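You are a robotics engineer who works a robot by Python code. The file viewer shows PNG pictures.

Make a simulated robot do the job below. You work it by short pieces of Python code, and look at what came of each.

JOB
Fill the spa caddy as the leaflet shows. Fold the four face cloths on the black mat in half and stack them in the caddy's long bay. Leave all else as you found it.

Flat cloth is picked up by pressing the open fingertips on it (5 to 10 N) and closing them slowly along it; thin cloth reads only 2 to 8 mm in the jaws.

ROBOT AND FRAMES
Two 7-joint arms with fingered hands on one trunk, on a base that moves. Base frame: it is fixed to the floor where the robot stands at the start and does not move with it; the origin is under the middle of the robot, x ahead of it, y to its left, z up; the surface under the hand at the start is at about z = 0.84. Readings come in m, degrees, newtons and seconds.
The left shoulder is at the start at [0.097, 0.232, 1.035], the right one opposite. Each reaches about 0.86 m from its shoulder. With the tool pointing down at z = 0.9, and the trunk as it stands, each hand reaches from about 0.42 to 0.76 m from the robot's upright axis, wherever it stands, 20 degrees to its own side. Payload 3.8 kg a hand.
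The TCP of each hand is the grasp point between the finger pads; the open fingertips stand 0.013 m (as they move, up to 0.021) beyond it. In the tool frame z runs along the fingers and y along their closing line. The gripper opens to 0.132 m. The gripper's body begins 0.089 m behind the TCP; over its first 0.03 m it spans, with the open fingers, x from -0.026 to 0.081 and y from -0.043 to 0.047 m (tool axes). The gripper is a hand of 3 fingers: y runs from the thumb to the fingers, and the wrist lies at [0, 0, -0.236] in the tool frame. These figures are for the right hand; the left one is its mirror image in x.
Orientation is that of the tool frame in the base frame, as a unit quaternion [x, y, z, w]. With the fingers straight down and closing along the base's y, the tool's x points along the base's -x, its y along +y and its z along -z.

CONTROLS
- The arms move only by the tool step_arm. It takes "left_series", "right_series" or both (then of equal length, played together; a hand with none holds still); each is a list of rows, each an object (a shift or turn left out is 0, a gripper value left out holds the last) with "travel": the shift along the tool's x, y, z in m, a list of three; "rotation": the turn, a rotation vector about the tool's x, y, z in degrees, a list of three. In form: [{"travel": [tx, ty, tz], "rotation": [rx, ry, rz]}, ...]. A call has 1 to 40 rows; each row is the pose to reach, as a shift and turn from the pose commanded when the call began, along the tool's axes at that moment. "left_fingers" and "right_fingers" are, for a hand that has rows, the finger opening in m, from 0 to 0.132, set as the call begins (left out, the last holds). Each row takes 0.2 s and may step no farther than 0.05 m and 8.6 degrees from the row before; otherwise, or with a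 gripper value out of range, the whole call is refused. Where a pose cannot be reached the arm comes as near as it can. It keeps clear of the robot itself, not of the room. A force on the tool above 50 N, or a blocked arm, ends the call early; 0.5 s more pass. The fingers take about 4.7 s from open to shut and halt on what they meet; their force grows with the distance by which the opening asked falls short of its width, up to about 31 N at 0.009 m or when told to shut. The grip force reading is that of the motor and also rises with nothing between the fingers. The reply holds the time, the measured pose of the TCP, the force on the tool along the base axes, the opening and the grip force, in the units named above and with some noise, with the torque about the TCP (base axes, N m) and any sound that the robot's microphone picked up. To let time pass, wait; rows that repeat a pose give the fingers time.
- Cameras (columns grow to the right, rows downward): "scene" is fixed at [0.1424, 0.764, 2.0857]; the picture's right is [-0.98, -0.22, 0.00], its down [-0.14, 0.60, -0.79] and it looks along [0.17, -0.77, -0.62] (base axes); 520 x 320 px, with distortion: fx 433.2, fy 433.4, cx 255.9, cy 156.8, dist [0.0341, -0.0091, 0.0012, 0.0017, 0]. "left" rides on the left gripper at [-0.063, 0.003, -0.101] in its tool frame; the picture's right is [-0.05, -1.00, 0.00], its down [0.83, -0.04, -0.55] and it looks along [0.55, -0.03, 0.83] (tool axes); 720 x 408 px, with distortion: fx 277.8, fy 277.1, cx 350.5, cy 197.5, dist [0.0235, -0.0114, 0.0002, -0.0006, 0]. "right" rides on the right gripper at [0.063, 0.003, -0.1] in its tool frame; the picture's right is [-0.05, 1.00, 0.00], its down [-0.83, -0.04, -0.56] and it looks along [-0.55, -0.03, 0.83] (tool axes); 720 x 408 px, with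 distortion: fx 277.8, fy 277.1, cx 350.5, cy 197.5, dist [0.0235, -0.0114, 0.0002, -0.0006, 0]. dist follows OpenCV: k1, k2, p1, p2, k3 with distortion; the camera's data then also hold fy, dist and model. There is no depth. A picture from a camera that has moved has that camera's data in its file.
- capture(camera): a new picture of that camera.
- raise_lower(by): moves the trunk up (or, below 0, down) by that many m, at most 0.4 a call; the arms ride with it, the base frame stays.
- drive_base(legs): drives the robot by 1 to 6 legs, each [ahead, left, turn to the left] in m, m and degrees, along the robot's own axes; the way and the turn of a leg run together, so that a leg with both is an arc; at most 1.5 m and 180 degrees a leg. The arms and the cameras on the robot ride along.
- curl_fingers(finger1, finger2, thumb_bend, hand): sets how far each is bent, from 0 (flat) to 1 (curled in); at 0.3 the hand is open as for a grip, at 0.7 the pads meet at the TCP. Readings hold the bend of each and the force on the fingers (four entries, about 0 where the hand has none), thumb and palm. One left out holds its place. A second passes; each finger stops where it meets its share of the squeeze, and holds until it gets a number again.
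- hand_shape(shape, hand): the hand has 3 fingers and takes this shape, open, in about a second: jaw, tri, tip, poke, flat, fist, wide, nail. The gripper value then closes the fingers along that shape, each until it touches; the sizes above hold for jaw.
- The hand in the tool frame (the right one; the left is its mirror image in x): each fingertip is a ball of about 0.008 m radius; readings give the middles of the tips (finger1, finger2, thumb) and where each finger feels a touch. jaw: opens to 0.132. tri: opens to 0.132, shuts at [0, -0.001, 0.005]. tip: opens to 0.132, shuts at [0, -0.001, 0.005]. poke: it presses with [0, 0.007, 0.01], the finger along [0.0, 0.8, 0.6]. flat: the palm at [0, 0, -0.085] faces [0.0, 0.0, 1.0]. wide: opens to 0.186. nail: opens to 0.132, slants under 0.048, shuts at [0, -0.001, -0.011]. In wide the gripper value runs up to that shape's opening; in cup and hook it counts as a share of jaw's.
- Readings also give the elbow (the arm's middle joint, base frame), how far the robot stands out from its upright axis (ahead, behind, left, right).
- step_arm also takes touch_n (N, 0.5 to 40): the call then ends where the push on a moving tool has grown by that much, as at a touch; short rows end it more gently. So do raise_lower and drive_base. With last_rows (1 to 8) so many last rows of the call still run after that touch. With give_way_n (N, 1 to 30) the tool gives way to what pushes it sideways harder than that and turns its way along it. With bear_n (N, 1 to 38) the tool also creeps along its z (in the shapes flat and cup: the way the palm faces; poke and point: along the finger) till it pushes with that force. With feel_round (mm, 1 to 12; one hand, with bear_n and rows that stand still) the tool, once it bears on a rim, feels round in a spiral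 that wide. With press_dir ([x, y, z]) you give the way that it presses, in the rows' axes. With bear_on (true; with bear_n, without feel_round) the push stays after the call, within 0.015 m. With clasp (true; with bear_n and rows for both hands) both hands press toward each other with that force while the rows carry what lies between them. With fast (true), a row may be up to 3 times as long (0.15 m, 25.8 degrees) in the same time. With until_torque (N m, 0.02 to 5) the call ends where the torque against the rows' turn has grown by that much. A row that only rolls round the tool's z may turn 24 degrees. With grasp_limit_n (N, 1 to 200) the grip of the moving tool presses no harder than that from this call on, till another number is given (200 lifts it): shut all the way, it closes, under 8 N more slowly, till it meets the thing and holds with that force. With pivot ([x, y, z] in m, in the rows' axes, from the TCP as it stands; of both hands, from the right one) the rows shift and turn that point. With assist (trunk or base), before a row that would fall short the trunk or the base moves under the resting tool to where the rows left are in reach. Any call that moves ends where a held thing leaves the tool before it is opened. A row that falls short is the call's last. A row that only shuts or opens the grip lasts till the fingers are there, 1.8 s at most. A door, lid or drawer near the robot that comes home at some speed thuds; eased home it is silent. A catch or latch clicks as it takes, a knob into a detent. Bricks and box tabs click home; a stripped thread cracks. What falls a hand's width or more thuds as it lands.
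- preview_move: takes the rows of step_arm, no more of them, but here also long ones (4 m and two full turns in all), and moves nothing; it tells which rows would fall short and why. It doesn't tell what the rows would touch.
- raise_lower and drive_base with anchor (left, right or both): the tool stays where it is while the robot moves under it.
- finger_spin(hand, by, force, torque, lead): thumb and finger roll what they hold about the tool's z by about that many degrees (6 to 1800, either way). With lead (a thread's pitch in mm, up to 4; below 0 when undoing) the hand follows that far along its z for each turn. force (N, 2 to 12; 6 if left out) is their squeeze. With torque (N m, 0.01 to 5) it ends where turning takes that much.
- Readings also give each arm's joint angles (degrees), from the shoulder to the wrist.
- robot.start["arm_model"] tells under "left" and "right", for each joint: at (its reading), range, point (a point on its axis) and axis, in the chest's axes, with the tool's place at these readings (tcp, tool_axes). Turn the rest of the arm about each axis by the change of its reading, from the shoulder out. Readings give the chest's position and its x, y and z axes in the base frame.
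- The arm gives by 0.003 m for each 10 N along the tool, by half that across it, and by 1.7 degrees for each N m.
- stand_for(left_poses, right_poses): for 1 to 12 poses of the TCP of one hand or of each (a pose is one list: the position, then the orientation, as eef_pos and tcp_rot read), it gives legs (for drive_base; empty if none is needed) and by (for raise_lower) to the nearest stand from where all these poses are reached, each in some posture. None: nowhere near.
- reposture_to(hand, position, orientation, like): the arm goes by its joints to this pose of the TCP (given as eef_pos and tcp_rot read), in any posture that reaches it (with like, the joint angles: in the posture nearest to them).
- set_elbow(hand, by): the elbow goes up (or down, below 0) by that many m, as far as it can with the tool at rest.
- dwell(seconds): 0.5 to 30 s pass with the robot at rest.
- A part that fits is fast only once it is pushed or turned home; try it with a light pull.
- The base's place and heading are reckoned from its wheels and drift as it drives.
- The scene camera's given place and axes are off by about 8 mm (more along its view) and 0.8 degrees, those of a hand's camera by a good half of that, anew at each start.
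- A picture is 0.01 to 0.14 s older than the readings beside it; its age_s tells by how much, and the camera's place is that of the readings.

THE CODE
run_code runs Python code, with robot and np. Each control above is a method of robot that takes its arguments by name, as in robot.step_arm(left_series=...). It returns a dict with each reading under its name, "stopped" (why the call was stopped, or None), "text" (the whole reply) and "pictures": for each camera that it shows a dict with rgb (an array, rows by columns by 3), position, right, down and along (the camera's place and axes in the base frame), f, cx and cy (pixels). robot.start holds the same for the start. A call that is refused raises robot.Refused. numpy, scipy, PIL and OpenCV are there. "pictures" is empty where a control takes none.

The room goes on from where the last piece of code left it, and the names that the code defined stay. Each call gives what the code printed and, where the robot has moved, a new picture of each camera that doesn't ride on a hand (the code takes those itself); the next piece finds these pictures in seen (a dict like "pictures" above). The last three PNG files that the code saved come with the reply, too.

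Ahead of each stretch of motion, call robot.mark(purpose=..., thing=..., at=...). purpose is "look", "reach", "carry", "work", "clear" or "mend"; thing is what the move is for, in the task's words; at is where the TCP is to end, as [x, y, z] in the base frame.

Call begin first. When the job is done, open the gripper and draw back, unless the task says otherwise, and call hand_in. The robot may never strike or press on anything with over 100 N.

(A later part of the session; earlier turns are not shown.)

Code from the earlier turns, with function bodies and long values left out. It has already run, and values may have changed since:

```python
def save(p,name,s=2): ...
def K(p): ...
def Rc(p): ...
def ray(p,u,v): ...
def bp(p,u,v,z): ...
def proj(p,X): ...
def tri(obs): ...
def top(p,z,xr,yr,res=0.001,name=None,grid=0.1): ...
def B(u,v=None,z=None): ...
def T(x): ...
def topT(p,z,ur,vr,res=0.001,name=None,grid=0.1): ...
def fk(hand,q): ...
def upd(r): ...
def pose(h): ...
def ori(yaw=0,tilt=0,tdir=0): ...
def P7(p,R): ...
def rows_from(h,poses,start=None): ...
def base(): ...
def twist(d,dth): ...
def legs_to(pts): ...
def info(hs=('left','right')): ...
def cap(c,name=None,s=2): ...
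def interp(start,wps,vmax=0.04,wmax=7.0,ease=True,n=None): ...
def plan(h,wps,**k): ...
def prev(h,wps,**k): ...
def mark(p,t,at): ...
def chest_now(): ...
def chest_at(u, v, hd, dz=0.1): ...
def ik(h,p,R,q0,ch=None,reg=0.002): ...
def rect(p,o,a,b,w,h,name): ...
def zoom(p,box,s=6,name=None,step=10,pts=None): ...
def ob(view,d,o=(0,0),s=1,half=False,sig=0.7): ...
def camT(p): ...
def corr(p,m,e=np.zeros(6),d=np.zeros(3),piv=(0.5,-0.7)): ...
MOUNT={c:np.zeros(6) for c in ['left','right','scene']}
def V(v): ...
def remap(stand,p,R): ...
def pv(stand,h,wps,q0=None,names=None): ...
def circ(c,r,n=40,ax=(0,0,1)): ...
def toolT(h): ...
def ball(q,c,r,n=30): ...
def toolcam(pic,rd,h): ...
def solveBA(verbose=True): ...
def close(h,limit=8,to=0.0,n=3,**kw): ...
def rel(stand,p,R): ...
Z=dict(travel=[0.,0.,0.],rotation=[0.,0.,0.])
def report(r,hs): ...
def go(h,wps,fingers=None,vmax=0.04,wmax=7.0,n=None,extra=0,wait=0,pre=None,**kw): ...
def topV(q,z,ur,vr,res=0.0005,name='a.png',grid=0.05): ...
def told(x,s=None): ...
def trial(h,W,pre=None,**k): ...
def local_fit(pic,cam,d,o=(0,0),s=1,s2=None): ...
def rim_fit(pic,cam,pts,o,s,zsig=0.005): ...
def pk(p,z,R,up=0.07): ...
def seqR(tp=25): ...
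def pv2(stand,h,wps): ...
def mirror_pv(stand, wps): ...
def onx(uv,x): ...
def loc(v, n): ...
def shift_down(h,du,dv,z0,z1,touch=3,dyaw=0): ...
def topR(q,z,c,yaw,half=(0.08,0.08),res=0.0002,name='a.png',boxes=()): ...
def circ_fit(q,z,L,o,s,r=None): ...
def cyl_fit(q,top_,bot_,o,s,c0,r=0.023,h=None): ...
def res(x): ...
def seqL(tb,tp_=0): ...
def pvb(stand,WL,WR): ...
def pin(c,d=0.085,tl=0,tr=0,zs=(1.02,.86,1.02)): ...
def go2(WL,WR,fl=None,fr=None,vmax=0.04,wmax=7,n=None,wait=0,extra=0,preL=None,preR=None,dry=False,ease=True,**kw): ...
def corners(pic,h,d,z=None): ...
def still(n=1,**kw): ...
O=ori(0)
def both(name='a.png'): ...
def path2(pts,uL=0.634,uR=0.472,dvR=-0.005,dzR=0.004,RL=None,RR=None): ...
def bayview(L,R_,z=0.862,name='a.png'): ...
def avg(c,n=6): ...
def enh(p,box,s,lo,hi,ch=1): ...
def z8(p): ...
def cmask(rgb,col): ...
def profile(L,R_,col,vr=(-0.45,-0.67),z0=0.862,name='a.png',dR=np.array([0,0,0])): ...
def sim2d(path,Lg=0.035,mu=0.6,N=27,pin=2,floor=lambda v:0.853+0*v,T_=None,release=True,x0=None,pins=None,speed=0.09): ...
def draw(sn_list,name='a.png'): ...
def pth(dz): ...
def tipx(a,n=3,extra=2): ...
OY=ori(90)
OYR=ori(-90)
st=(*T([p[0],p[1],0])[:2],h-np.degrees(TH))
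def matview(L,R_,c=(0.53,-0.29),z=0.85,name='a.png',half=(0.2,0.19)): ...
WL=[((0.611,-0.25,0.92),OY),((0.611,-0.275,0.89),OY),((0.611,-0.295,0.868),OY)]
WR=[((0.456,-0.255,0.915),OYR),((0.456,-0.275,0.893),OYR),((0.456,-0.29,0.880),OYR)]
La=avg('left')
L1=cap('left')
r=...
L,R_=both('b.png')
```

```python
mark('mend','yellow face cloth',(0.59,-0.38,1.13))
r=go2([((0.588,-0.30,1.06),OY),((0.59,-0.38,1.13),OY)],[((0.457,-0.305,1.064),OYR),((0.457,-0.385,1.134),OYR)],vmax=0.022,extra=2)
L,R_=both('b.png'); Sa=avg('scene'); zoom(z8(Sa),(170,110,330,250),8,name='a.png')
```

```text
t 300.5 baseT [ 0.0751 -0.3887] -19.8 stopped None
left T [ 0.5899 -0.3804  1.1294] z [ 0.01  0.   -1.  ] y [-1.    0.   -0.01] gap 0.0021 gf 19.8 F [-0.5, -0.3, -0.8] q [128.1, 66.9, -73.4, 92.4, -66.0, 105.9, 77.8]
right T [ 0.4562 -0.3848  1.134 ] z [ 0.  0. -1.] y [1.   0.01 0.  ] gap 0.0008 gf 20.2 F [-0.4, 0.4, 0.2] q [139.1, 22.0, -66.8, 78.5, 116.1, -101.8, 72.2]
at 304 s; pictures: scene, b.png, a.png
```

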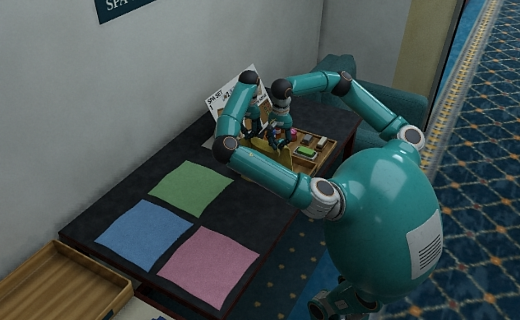

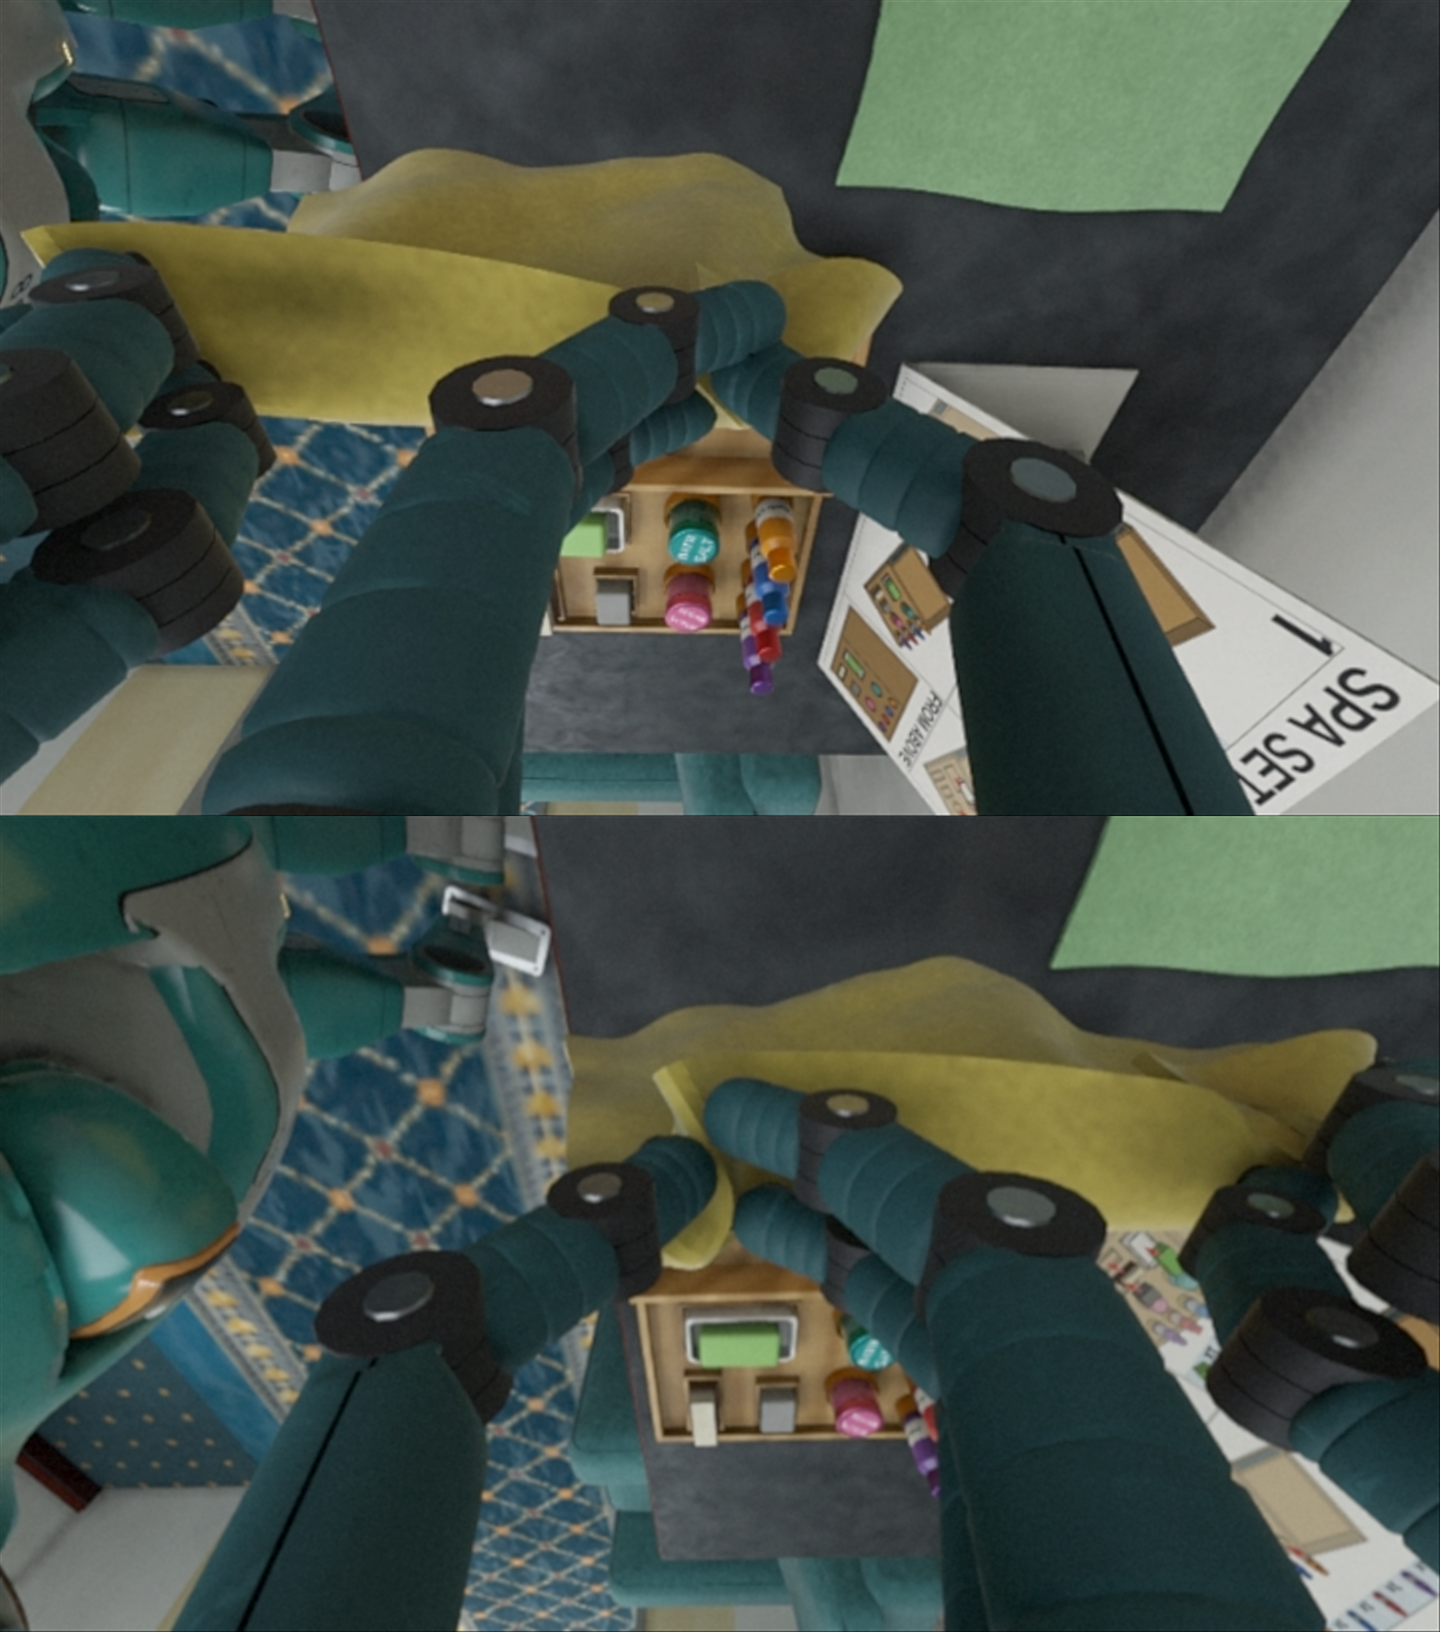

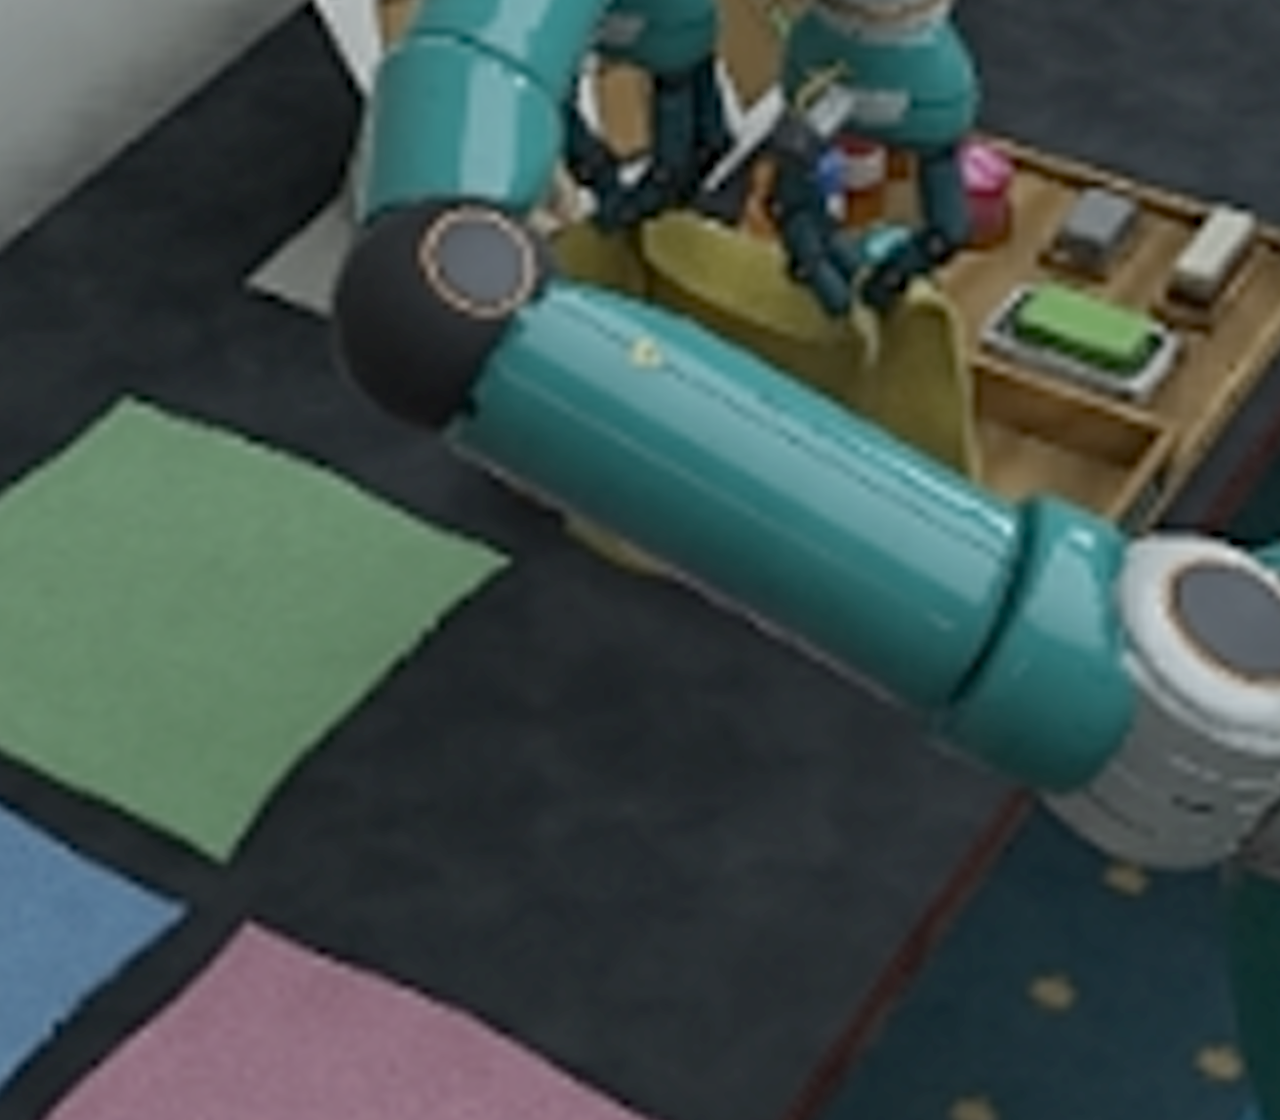

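```python
for ve in (-0.21,-0.19,-0.17):
    WL,WR=path2([(-0.44,1.15),(-0.50,1.13),(-0.43,1.10),(-0.33,1.03),(-0.25,0.93),(ve,0.872)],uL=0.592,uR=0.459,RL=OY,RR=OYR)
    print(ve,pvb(st,WL,WR))
# height of the lower edge, from the two hand cameras
def tri(pl,pr,L,R_):
    qL=corr(L,MOUNT['left']); qR=corr(R_,MOUNT['right']); a,b=np.array(qL['position']),np.array(qR['position'])
    d1=ray(qL,pl[0]/2,pl[1]/2); d2=ray(qR,pr[0]/2,(pr[1]-816)/2); t=np.linalg.lstsq(np.stack([d1,-d2],1),b-a,rcond=None)[0]
    return (a+d1*t[0]+b+d2*t[1])/2, np.linalg.norm(a+d1*t[0]-b-d2*t[1])
print(tri((715,153),(945,956),L,R_)); print(tri((435,150),(715,1003),L,R_)); print(tri((303,197),(570,1037),L,R_))
```

```text
-0.21 every row is in reach
-0.19 every row is in reach
-0.17 every row is in reach
(array([ 0.5933, -0.3827,  0.8978]), np.float64(0.009383768538717033))
(array([ 0.4665, -0.3816,  0.9651]), np.float64(0.018214860087567664))
(array([ 0.3934, -0.4047,  0.9487]), np.float64(0.007768550383769668))
at 305 s; pictures: scene
```

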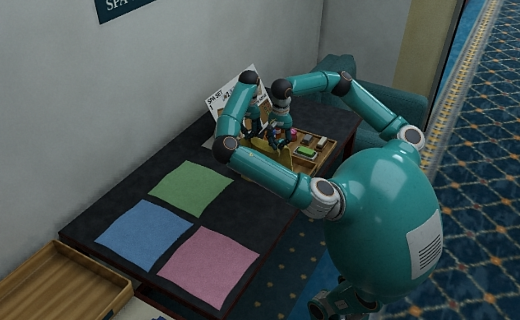

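```python
mark('mend','yellow face cloth',(0.592,-0.168,0.868))
WL,WR=path2([(-0.47,1.14),(-0.495,1.115),(-0.43,1.09),(-0.35,1.04),(-0.27,0.955),(-0.215,0.89),(-0.168,0.868)],uL=0.592,uR=0.459,RL=OY,RR=OYR)
r=go2(WL,WR,vmax=0.024)
L,R_=both('b.png'); matview(L,R_)
```

```text
Traceback (most recent call last):
  File "code123", line 3, in <module>
    r=go2(WL,WR,vmax=0.024)
  File "code79", line 15, in go2
    if 'would fall short' in t: raise RuntimeError(t)
                                ^^^^^^^^^^^^^^^^^^^^^
RuntimeError: right hand would fall short: row 25 (row 25: joint 2 at its end (1 is at the shoulder); short by 0.005 m and 0.0 degrees; no clear posture reaches the last pose from here; it does with the base 0.071 m ahead and 0.071 to the left; it does with the tool turned by [14.0, -4.0, 0.0] degrees about the base axes; with assist the robot looks for a place from which the rows are in reach)
left fingertips at the last pose, as now bent (base frame): [[0.525, -0.319, 0.865], [0.507, -0.339, 0.865], [0.524, -0.331, 0.867]]
right fingertips at the last pose, as now bent (base frame): [[0.405, -0.289, 0.865], [0.403, -0.313, 0.868], [0.388, -0.296, 0.868]]
at 305 s; pictures: scene
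```

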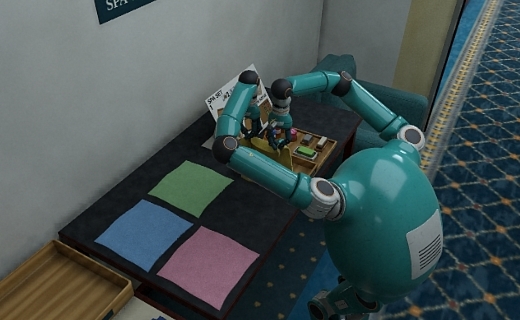

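```python
mark('mend','yellow face cloth',(0.592,-0.182,0.868))
WL,WR=path2([(-0.47,1.14),(-0.495,1.115),(-0.43,1.09),(-0.35,1.04),(-0.275,0.955),(-0.225,0.89),(-0.182,0.868)],uL=0.592,uR=0.459,RL=OY,RR=OYR)
r=go2(WL,WR,vmax=0.024)
L,R_=both('b.png'); matview(L,R_)
```

```text
t 310.1 baseT [ 0.0751 -0.3887] -19.8 stopped None
left T [ 0.5911 -0.1814  0.8677] z [-0.  0. -1.] y [-1. -0.  0.] gap 0.0021 gf 20.3 F [-0.7, -1.0, -0.4] q [95.9, 97.6, -86.0, 117.8, -84.4, 71.8, 61.1]
right T [ 0.4607 -0.1873  0.8722] z [-0.  0. -1.] y [ 1. -0. -0.] gap 0.0008 gf 20.1 F [-0.3, 0.2, 0.3] q [128.6, -21.1, -82.7, 43.8, 103.5, -81.2, 70.3]
at 310 s; pictures: scene, b.png, a.png
```

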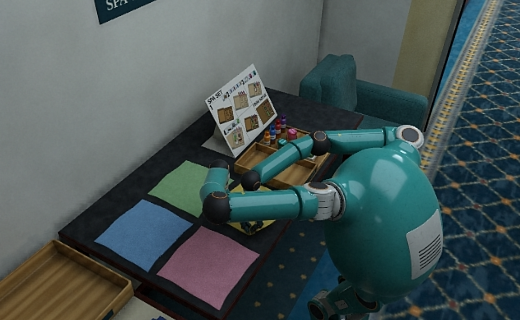

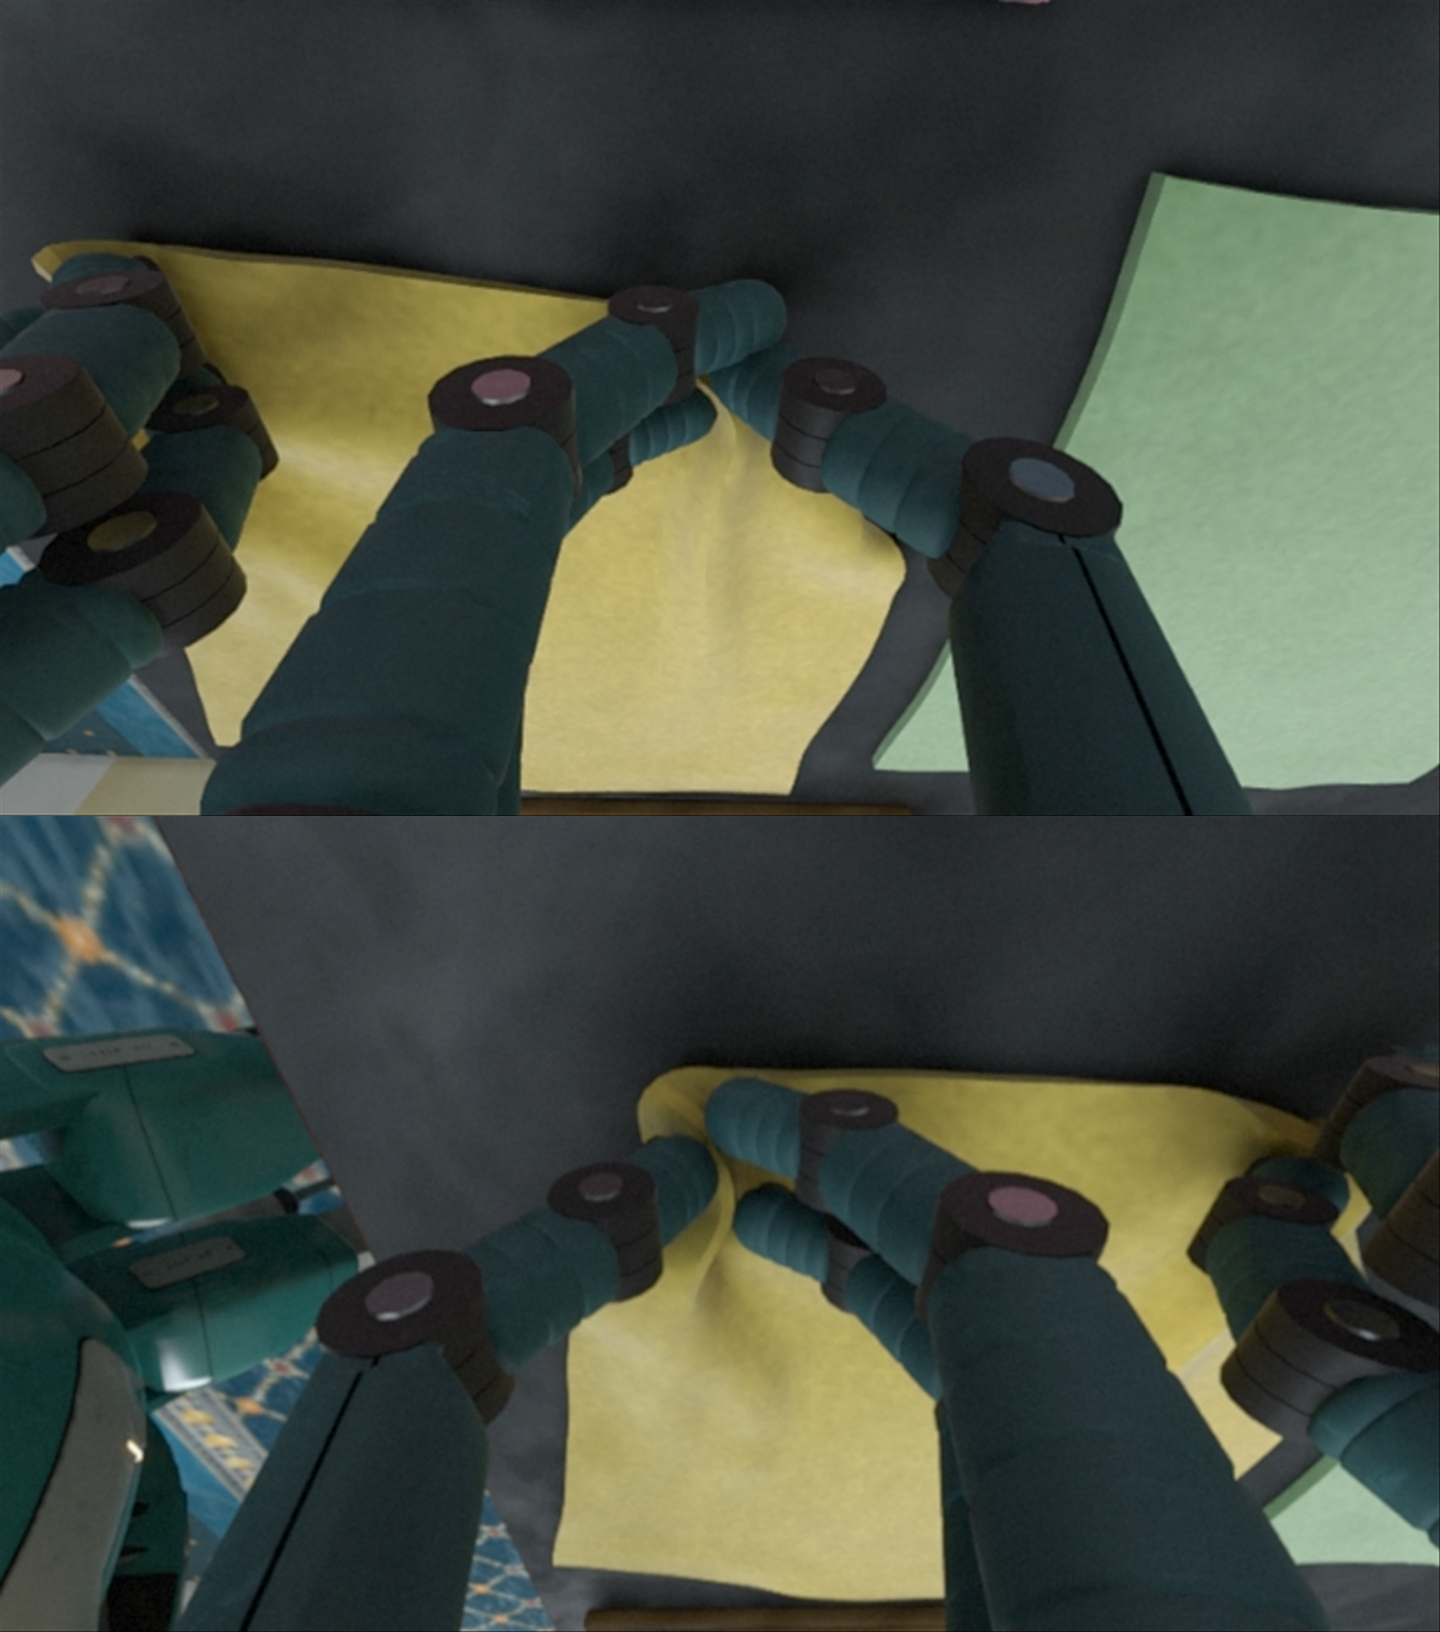

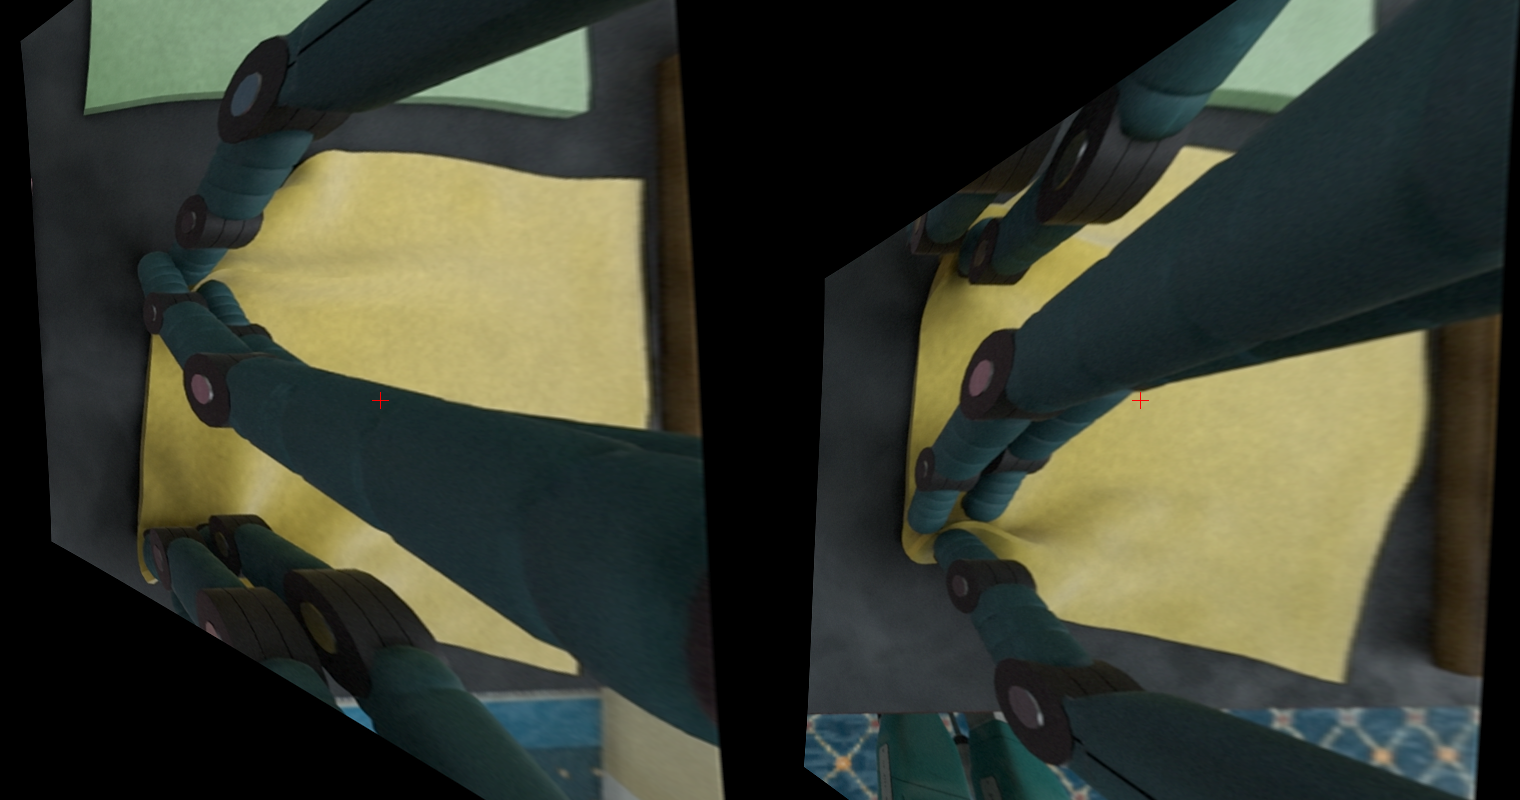

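```python
mark('mend','yellow face cloth',(0.60,-0.275,0.95))
r=go2([((0.597,-0.22,0.94),ori(55)),((0.60,-0.272,0.95),O)],[((0.45,-0.225,0.944),ori(-55)),((0.44,-0.272,0.954),O)],fl=0.05,fr=0.05,wait=3,preL=[((0.592,-0.184,0.895),OY)],preR=[((0.459,-0.19,0.899),OYR)],vmax=0.02)
La=avg('left'); Ra=avg('right'); L,R_=both('b.png'); matview(L,R_)
```

```text
t 315.6 baseT [ 0.0751 -0.3887] -19.8 stopped None
left T [ 0.5992 -0.2725  0.9506] z [-0.  0. -1.] y [0. 1. 0.] gap 0.05 gf 0.1 F [-0.4, -0.1, -0.5] q [106.0, 85.8, -78.3, 113.1, -77.7, 85.6, -19.4]
right T [ 0.4402 -0.2714  0.954 ] z [ 0.  0. -1.] y [-0.  1.  0.] gap 0.0504 gf 0.1 F [-0.1, 0.4, 0.6] q [127.7, 0.9, -74.2, 76.6, 100.7, -88.0, -7.3]
at 316 s; pictures: scene, b.png, a.png
```

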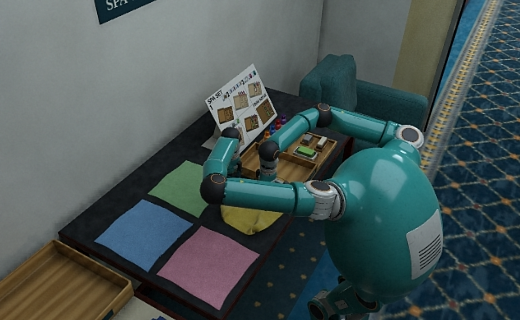

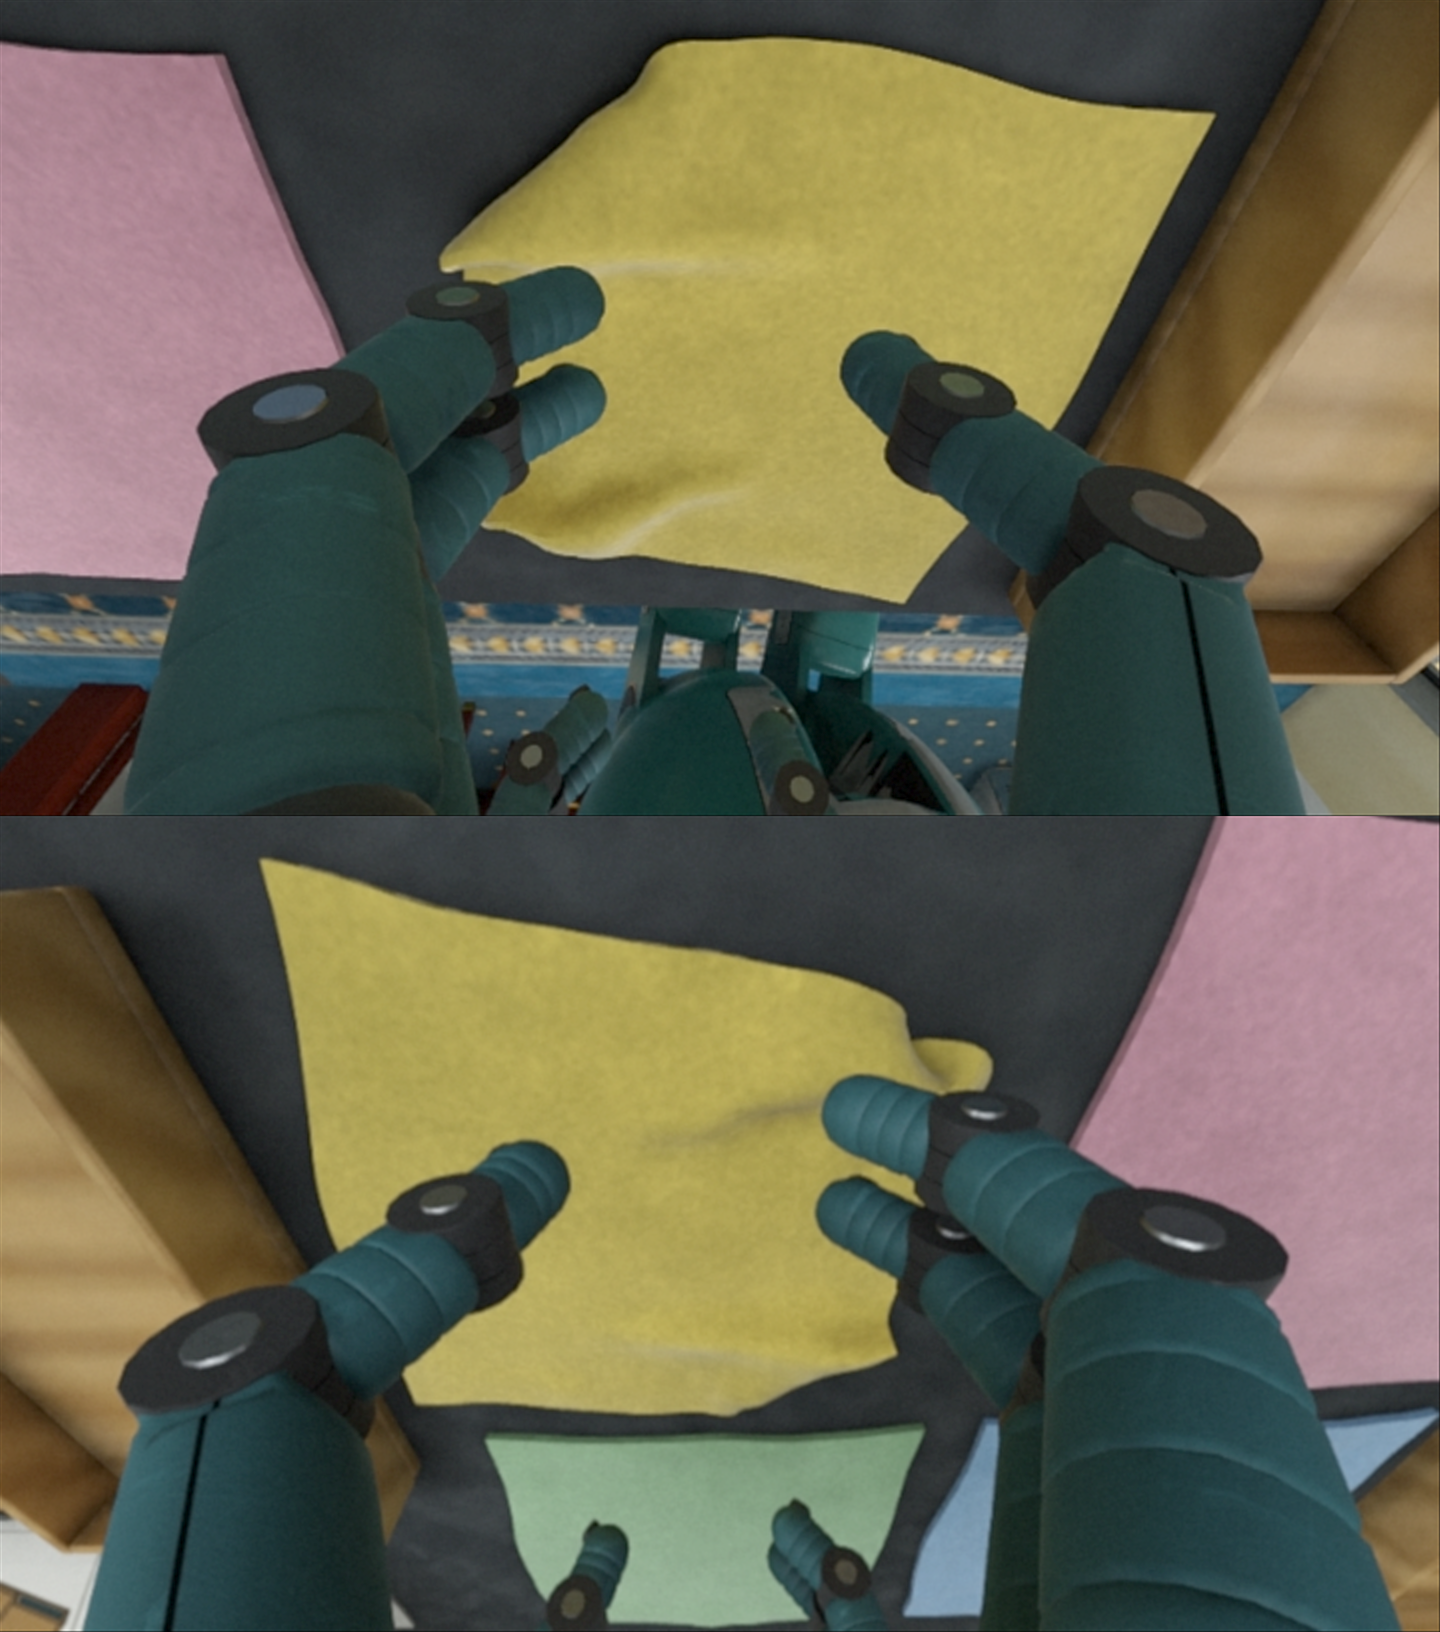

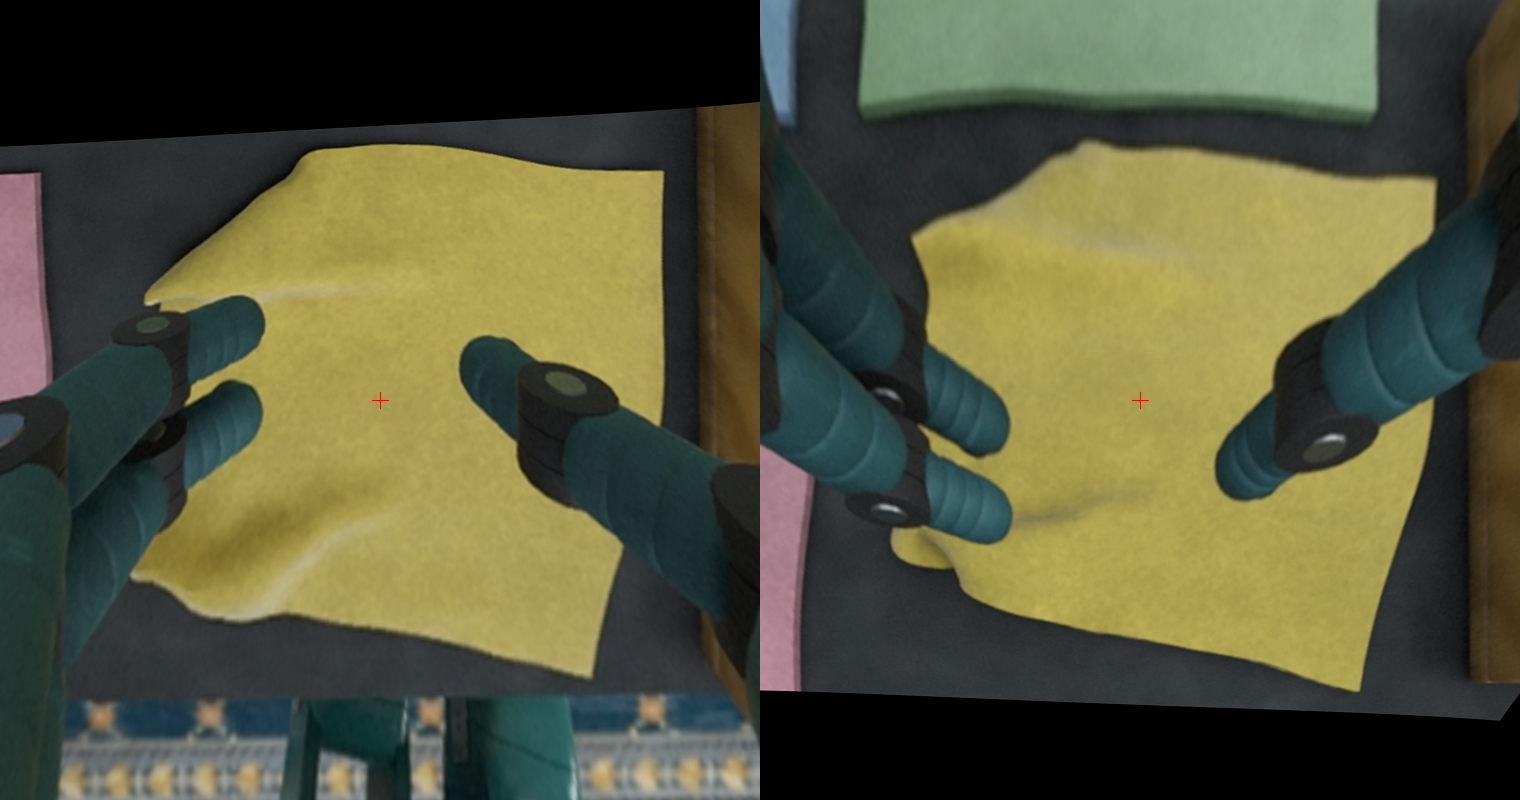

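```python
mark('reach','yellow face cloth',(0.614,-0.2895,0.858))
OL,OR_=ori(-4),ori(-11)
r=go2([((0.614,-0.2895,0.90),OL),((0.614,-0.2895,0.866),OL)],[((0.453,-0.2686,0.904),OR_),((0.453,-0.2686,0.870),OR_)],fl=0.033,fr=0.033,vmax=0.016)
r=still(5,bear_n=7); print(r['left_wrist_torque'],r['right_wrist_torque'])
r=still(8,left_fingers=0.0,right_fingers=0.0,bear_n=7,grasp_limit_n=22); print(r['left_fingertips'],r['right_fingertips'])
L1,R1=both('a.png')
mark('work','yellow face cloth',(0.6395,-0.40,1.03))
r=go2([((0.615,-0.288,0.90),OL),((0.622,-0.29,0.99),O),((0.6395,-0.40,1.03),O)],[((0.452,-0.272,0.904),OR_),((0.451,-0.292,0.994),O),((0.4675,-0.404,1.034),O)],vmax=0.02)
L,R_=both('b.png')
```

```text
t 317.6 baseT [ 0.0751 -0.3887] -19.8 stopped None
left T [ 0.6141 -0.2897  0.8663] z [ 0. -0. -1.] y [ 0.07  1.   -0.  ] gap 0.0321 gf 0.1 F [-1.1, -0.1, -0.8] q [98.3, 78.9, -82.9, 109.1, -86.0, 76.0, -22.3]
right T [ 0.4521 -0.2696  0.8704] z [-0.01 -0.   -1.  ] y [ 0.19  0.98 -0.  ] gap 0.0334 gf 0.0 F [-0.4, 0.9, 0.1] q [120.9, -3.2, -82.4, 72.4, 96.6, -80.8, 1.1]
t 319.2 baseT [ 0.0751 -0.3887] -19.8 stopped None
left T [ 0.6143 -0.2898  0.8577] z [ 0.  0. -1.] y [0.07 1.   0.  ] gap 0.0332 gf 0.0 F [-0.6, 0.5, 7.9] q [97.4, 78.4, -83.2, 108.9, -86.9, 75.3, -22.1]
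right T [ 0.4519 -0.2687  0.8607] z [-0.01  0.   -1.  ] y [0.19 0.98 0.  ] gap 0.0334 gf 0.0 F [0.3, 0.3, 6.5] q [119.9, -3.6, -83.0, 72.2, 95.7, -80.1, 1.1]
[0.13, -0.1, -0.02] [-0.07, -0.07, -0.01]
t 323.3 baseT [ 0.0751 -0.3887] -19.8 stopped None
left T [ 0.6145 -0.2881  0.8567] z [ 0.  0. -1.] y [0.07 1.   0.  ] gap 0.0078 gf 21.9 F [0.6, 2.6, 6.8] q [97.3, 78.4, -83.2, 108.9, -87.1, 75.4, -21.9]
right T [ 0.4519 -0.2677  0.859 ] z [-0.    0.01 -1.  ] y [0.19 0.98 0.  ] gap 0.0078 gf 22.3 F [1.0, 4.0, 6.6] q [119.7, -3.6, -83.1, 72.3, 95.5, -79.8, 1.1]
[[-0.0118, 0.0176, 0.0043], [0.0123, 0.0193, 0.0034], [-0.0002, 0.0014, 0.0008]] [[0.012, 0.0165, 0.0042], [-0.0122, 0.0163, 0.0037], [-0.0002, -0.0001, 0.0015]]
t 326.8 baseT [ 0.0751 -0.3887] -19.8 stopped None
left T [ 0.6392 -0.4002  1.0278] z [ 0.   -0.01 -1.  ] y [ 0.01  1.   -0.01] gap 0.0067 gf 21.9 F [-0.4, -0.3, -0.7] q [117.0, 62.8, -75.8, 89.0, -74.9, 96.1, -17.3]
right T [ 0.4667 -0.4046  1.0317] z [-0.   -0.01 -1.  ] y [ 0.01  1.   -0.01] gap 0.0069 gf 21.6 F [-0.2, 0.6, 0.2] q [126.5, 22.7, -68.9, 89.3, 105.6, -96.5, -13.8]
at 327 s; pictures: scene, a.png, b.png
```

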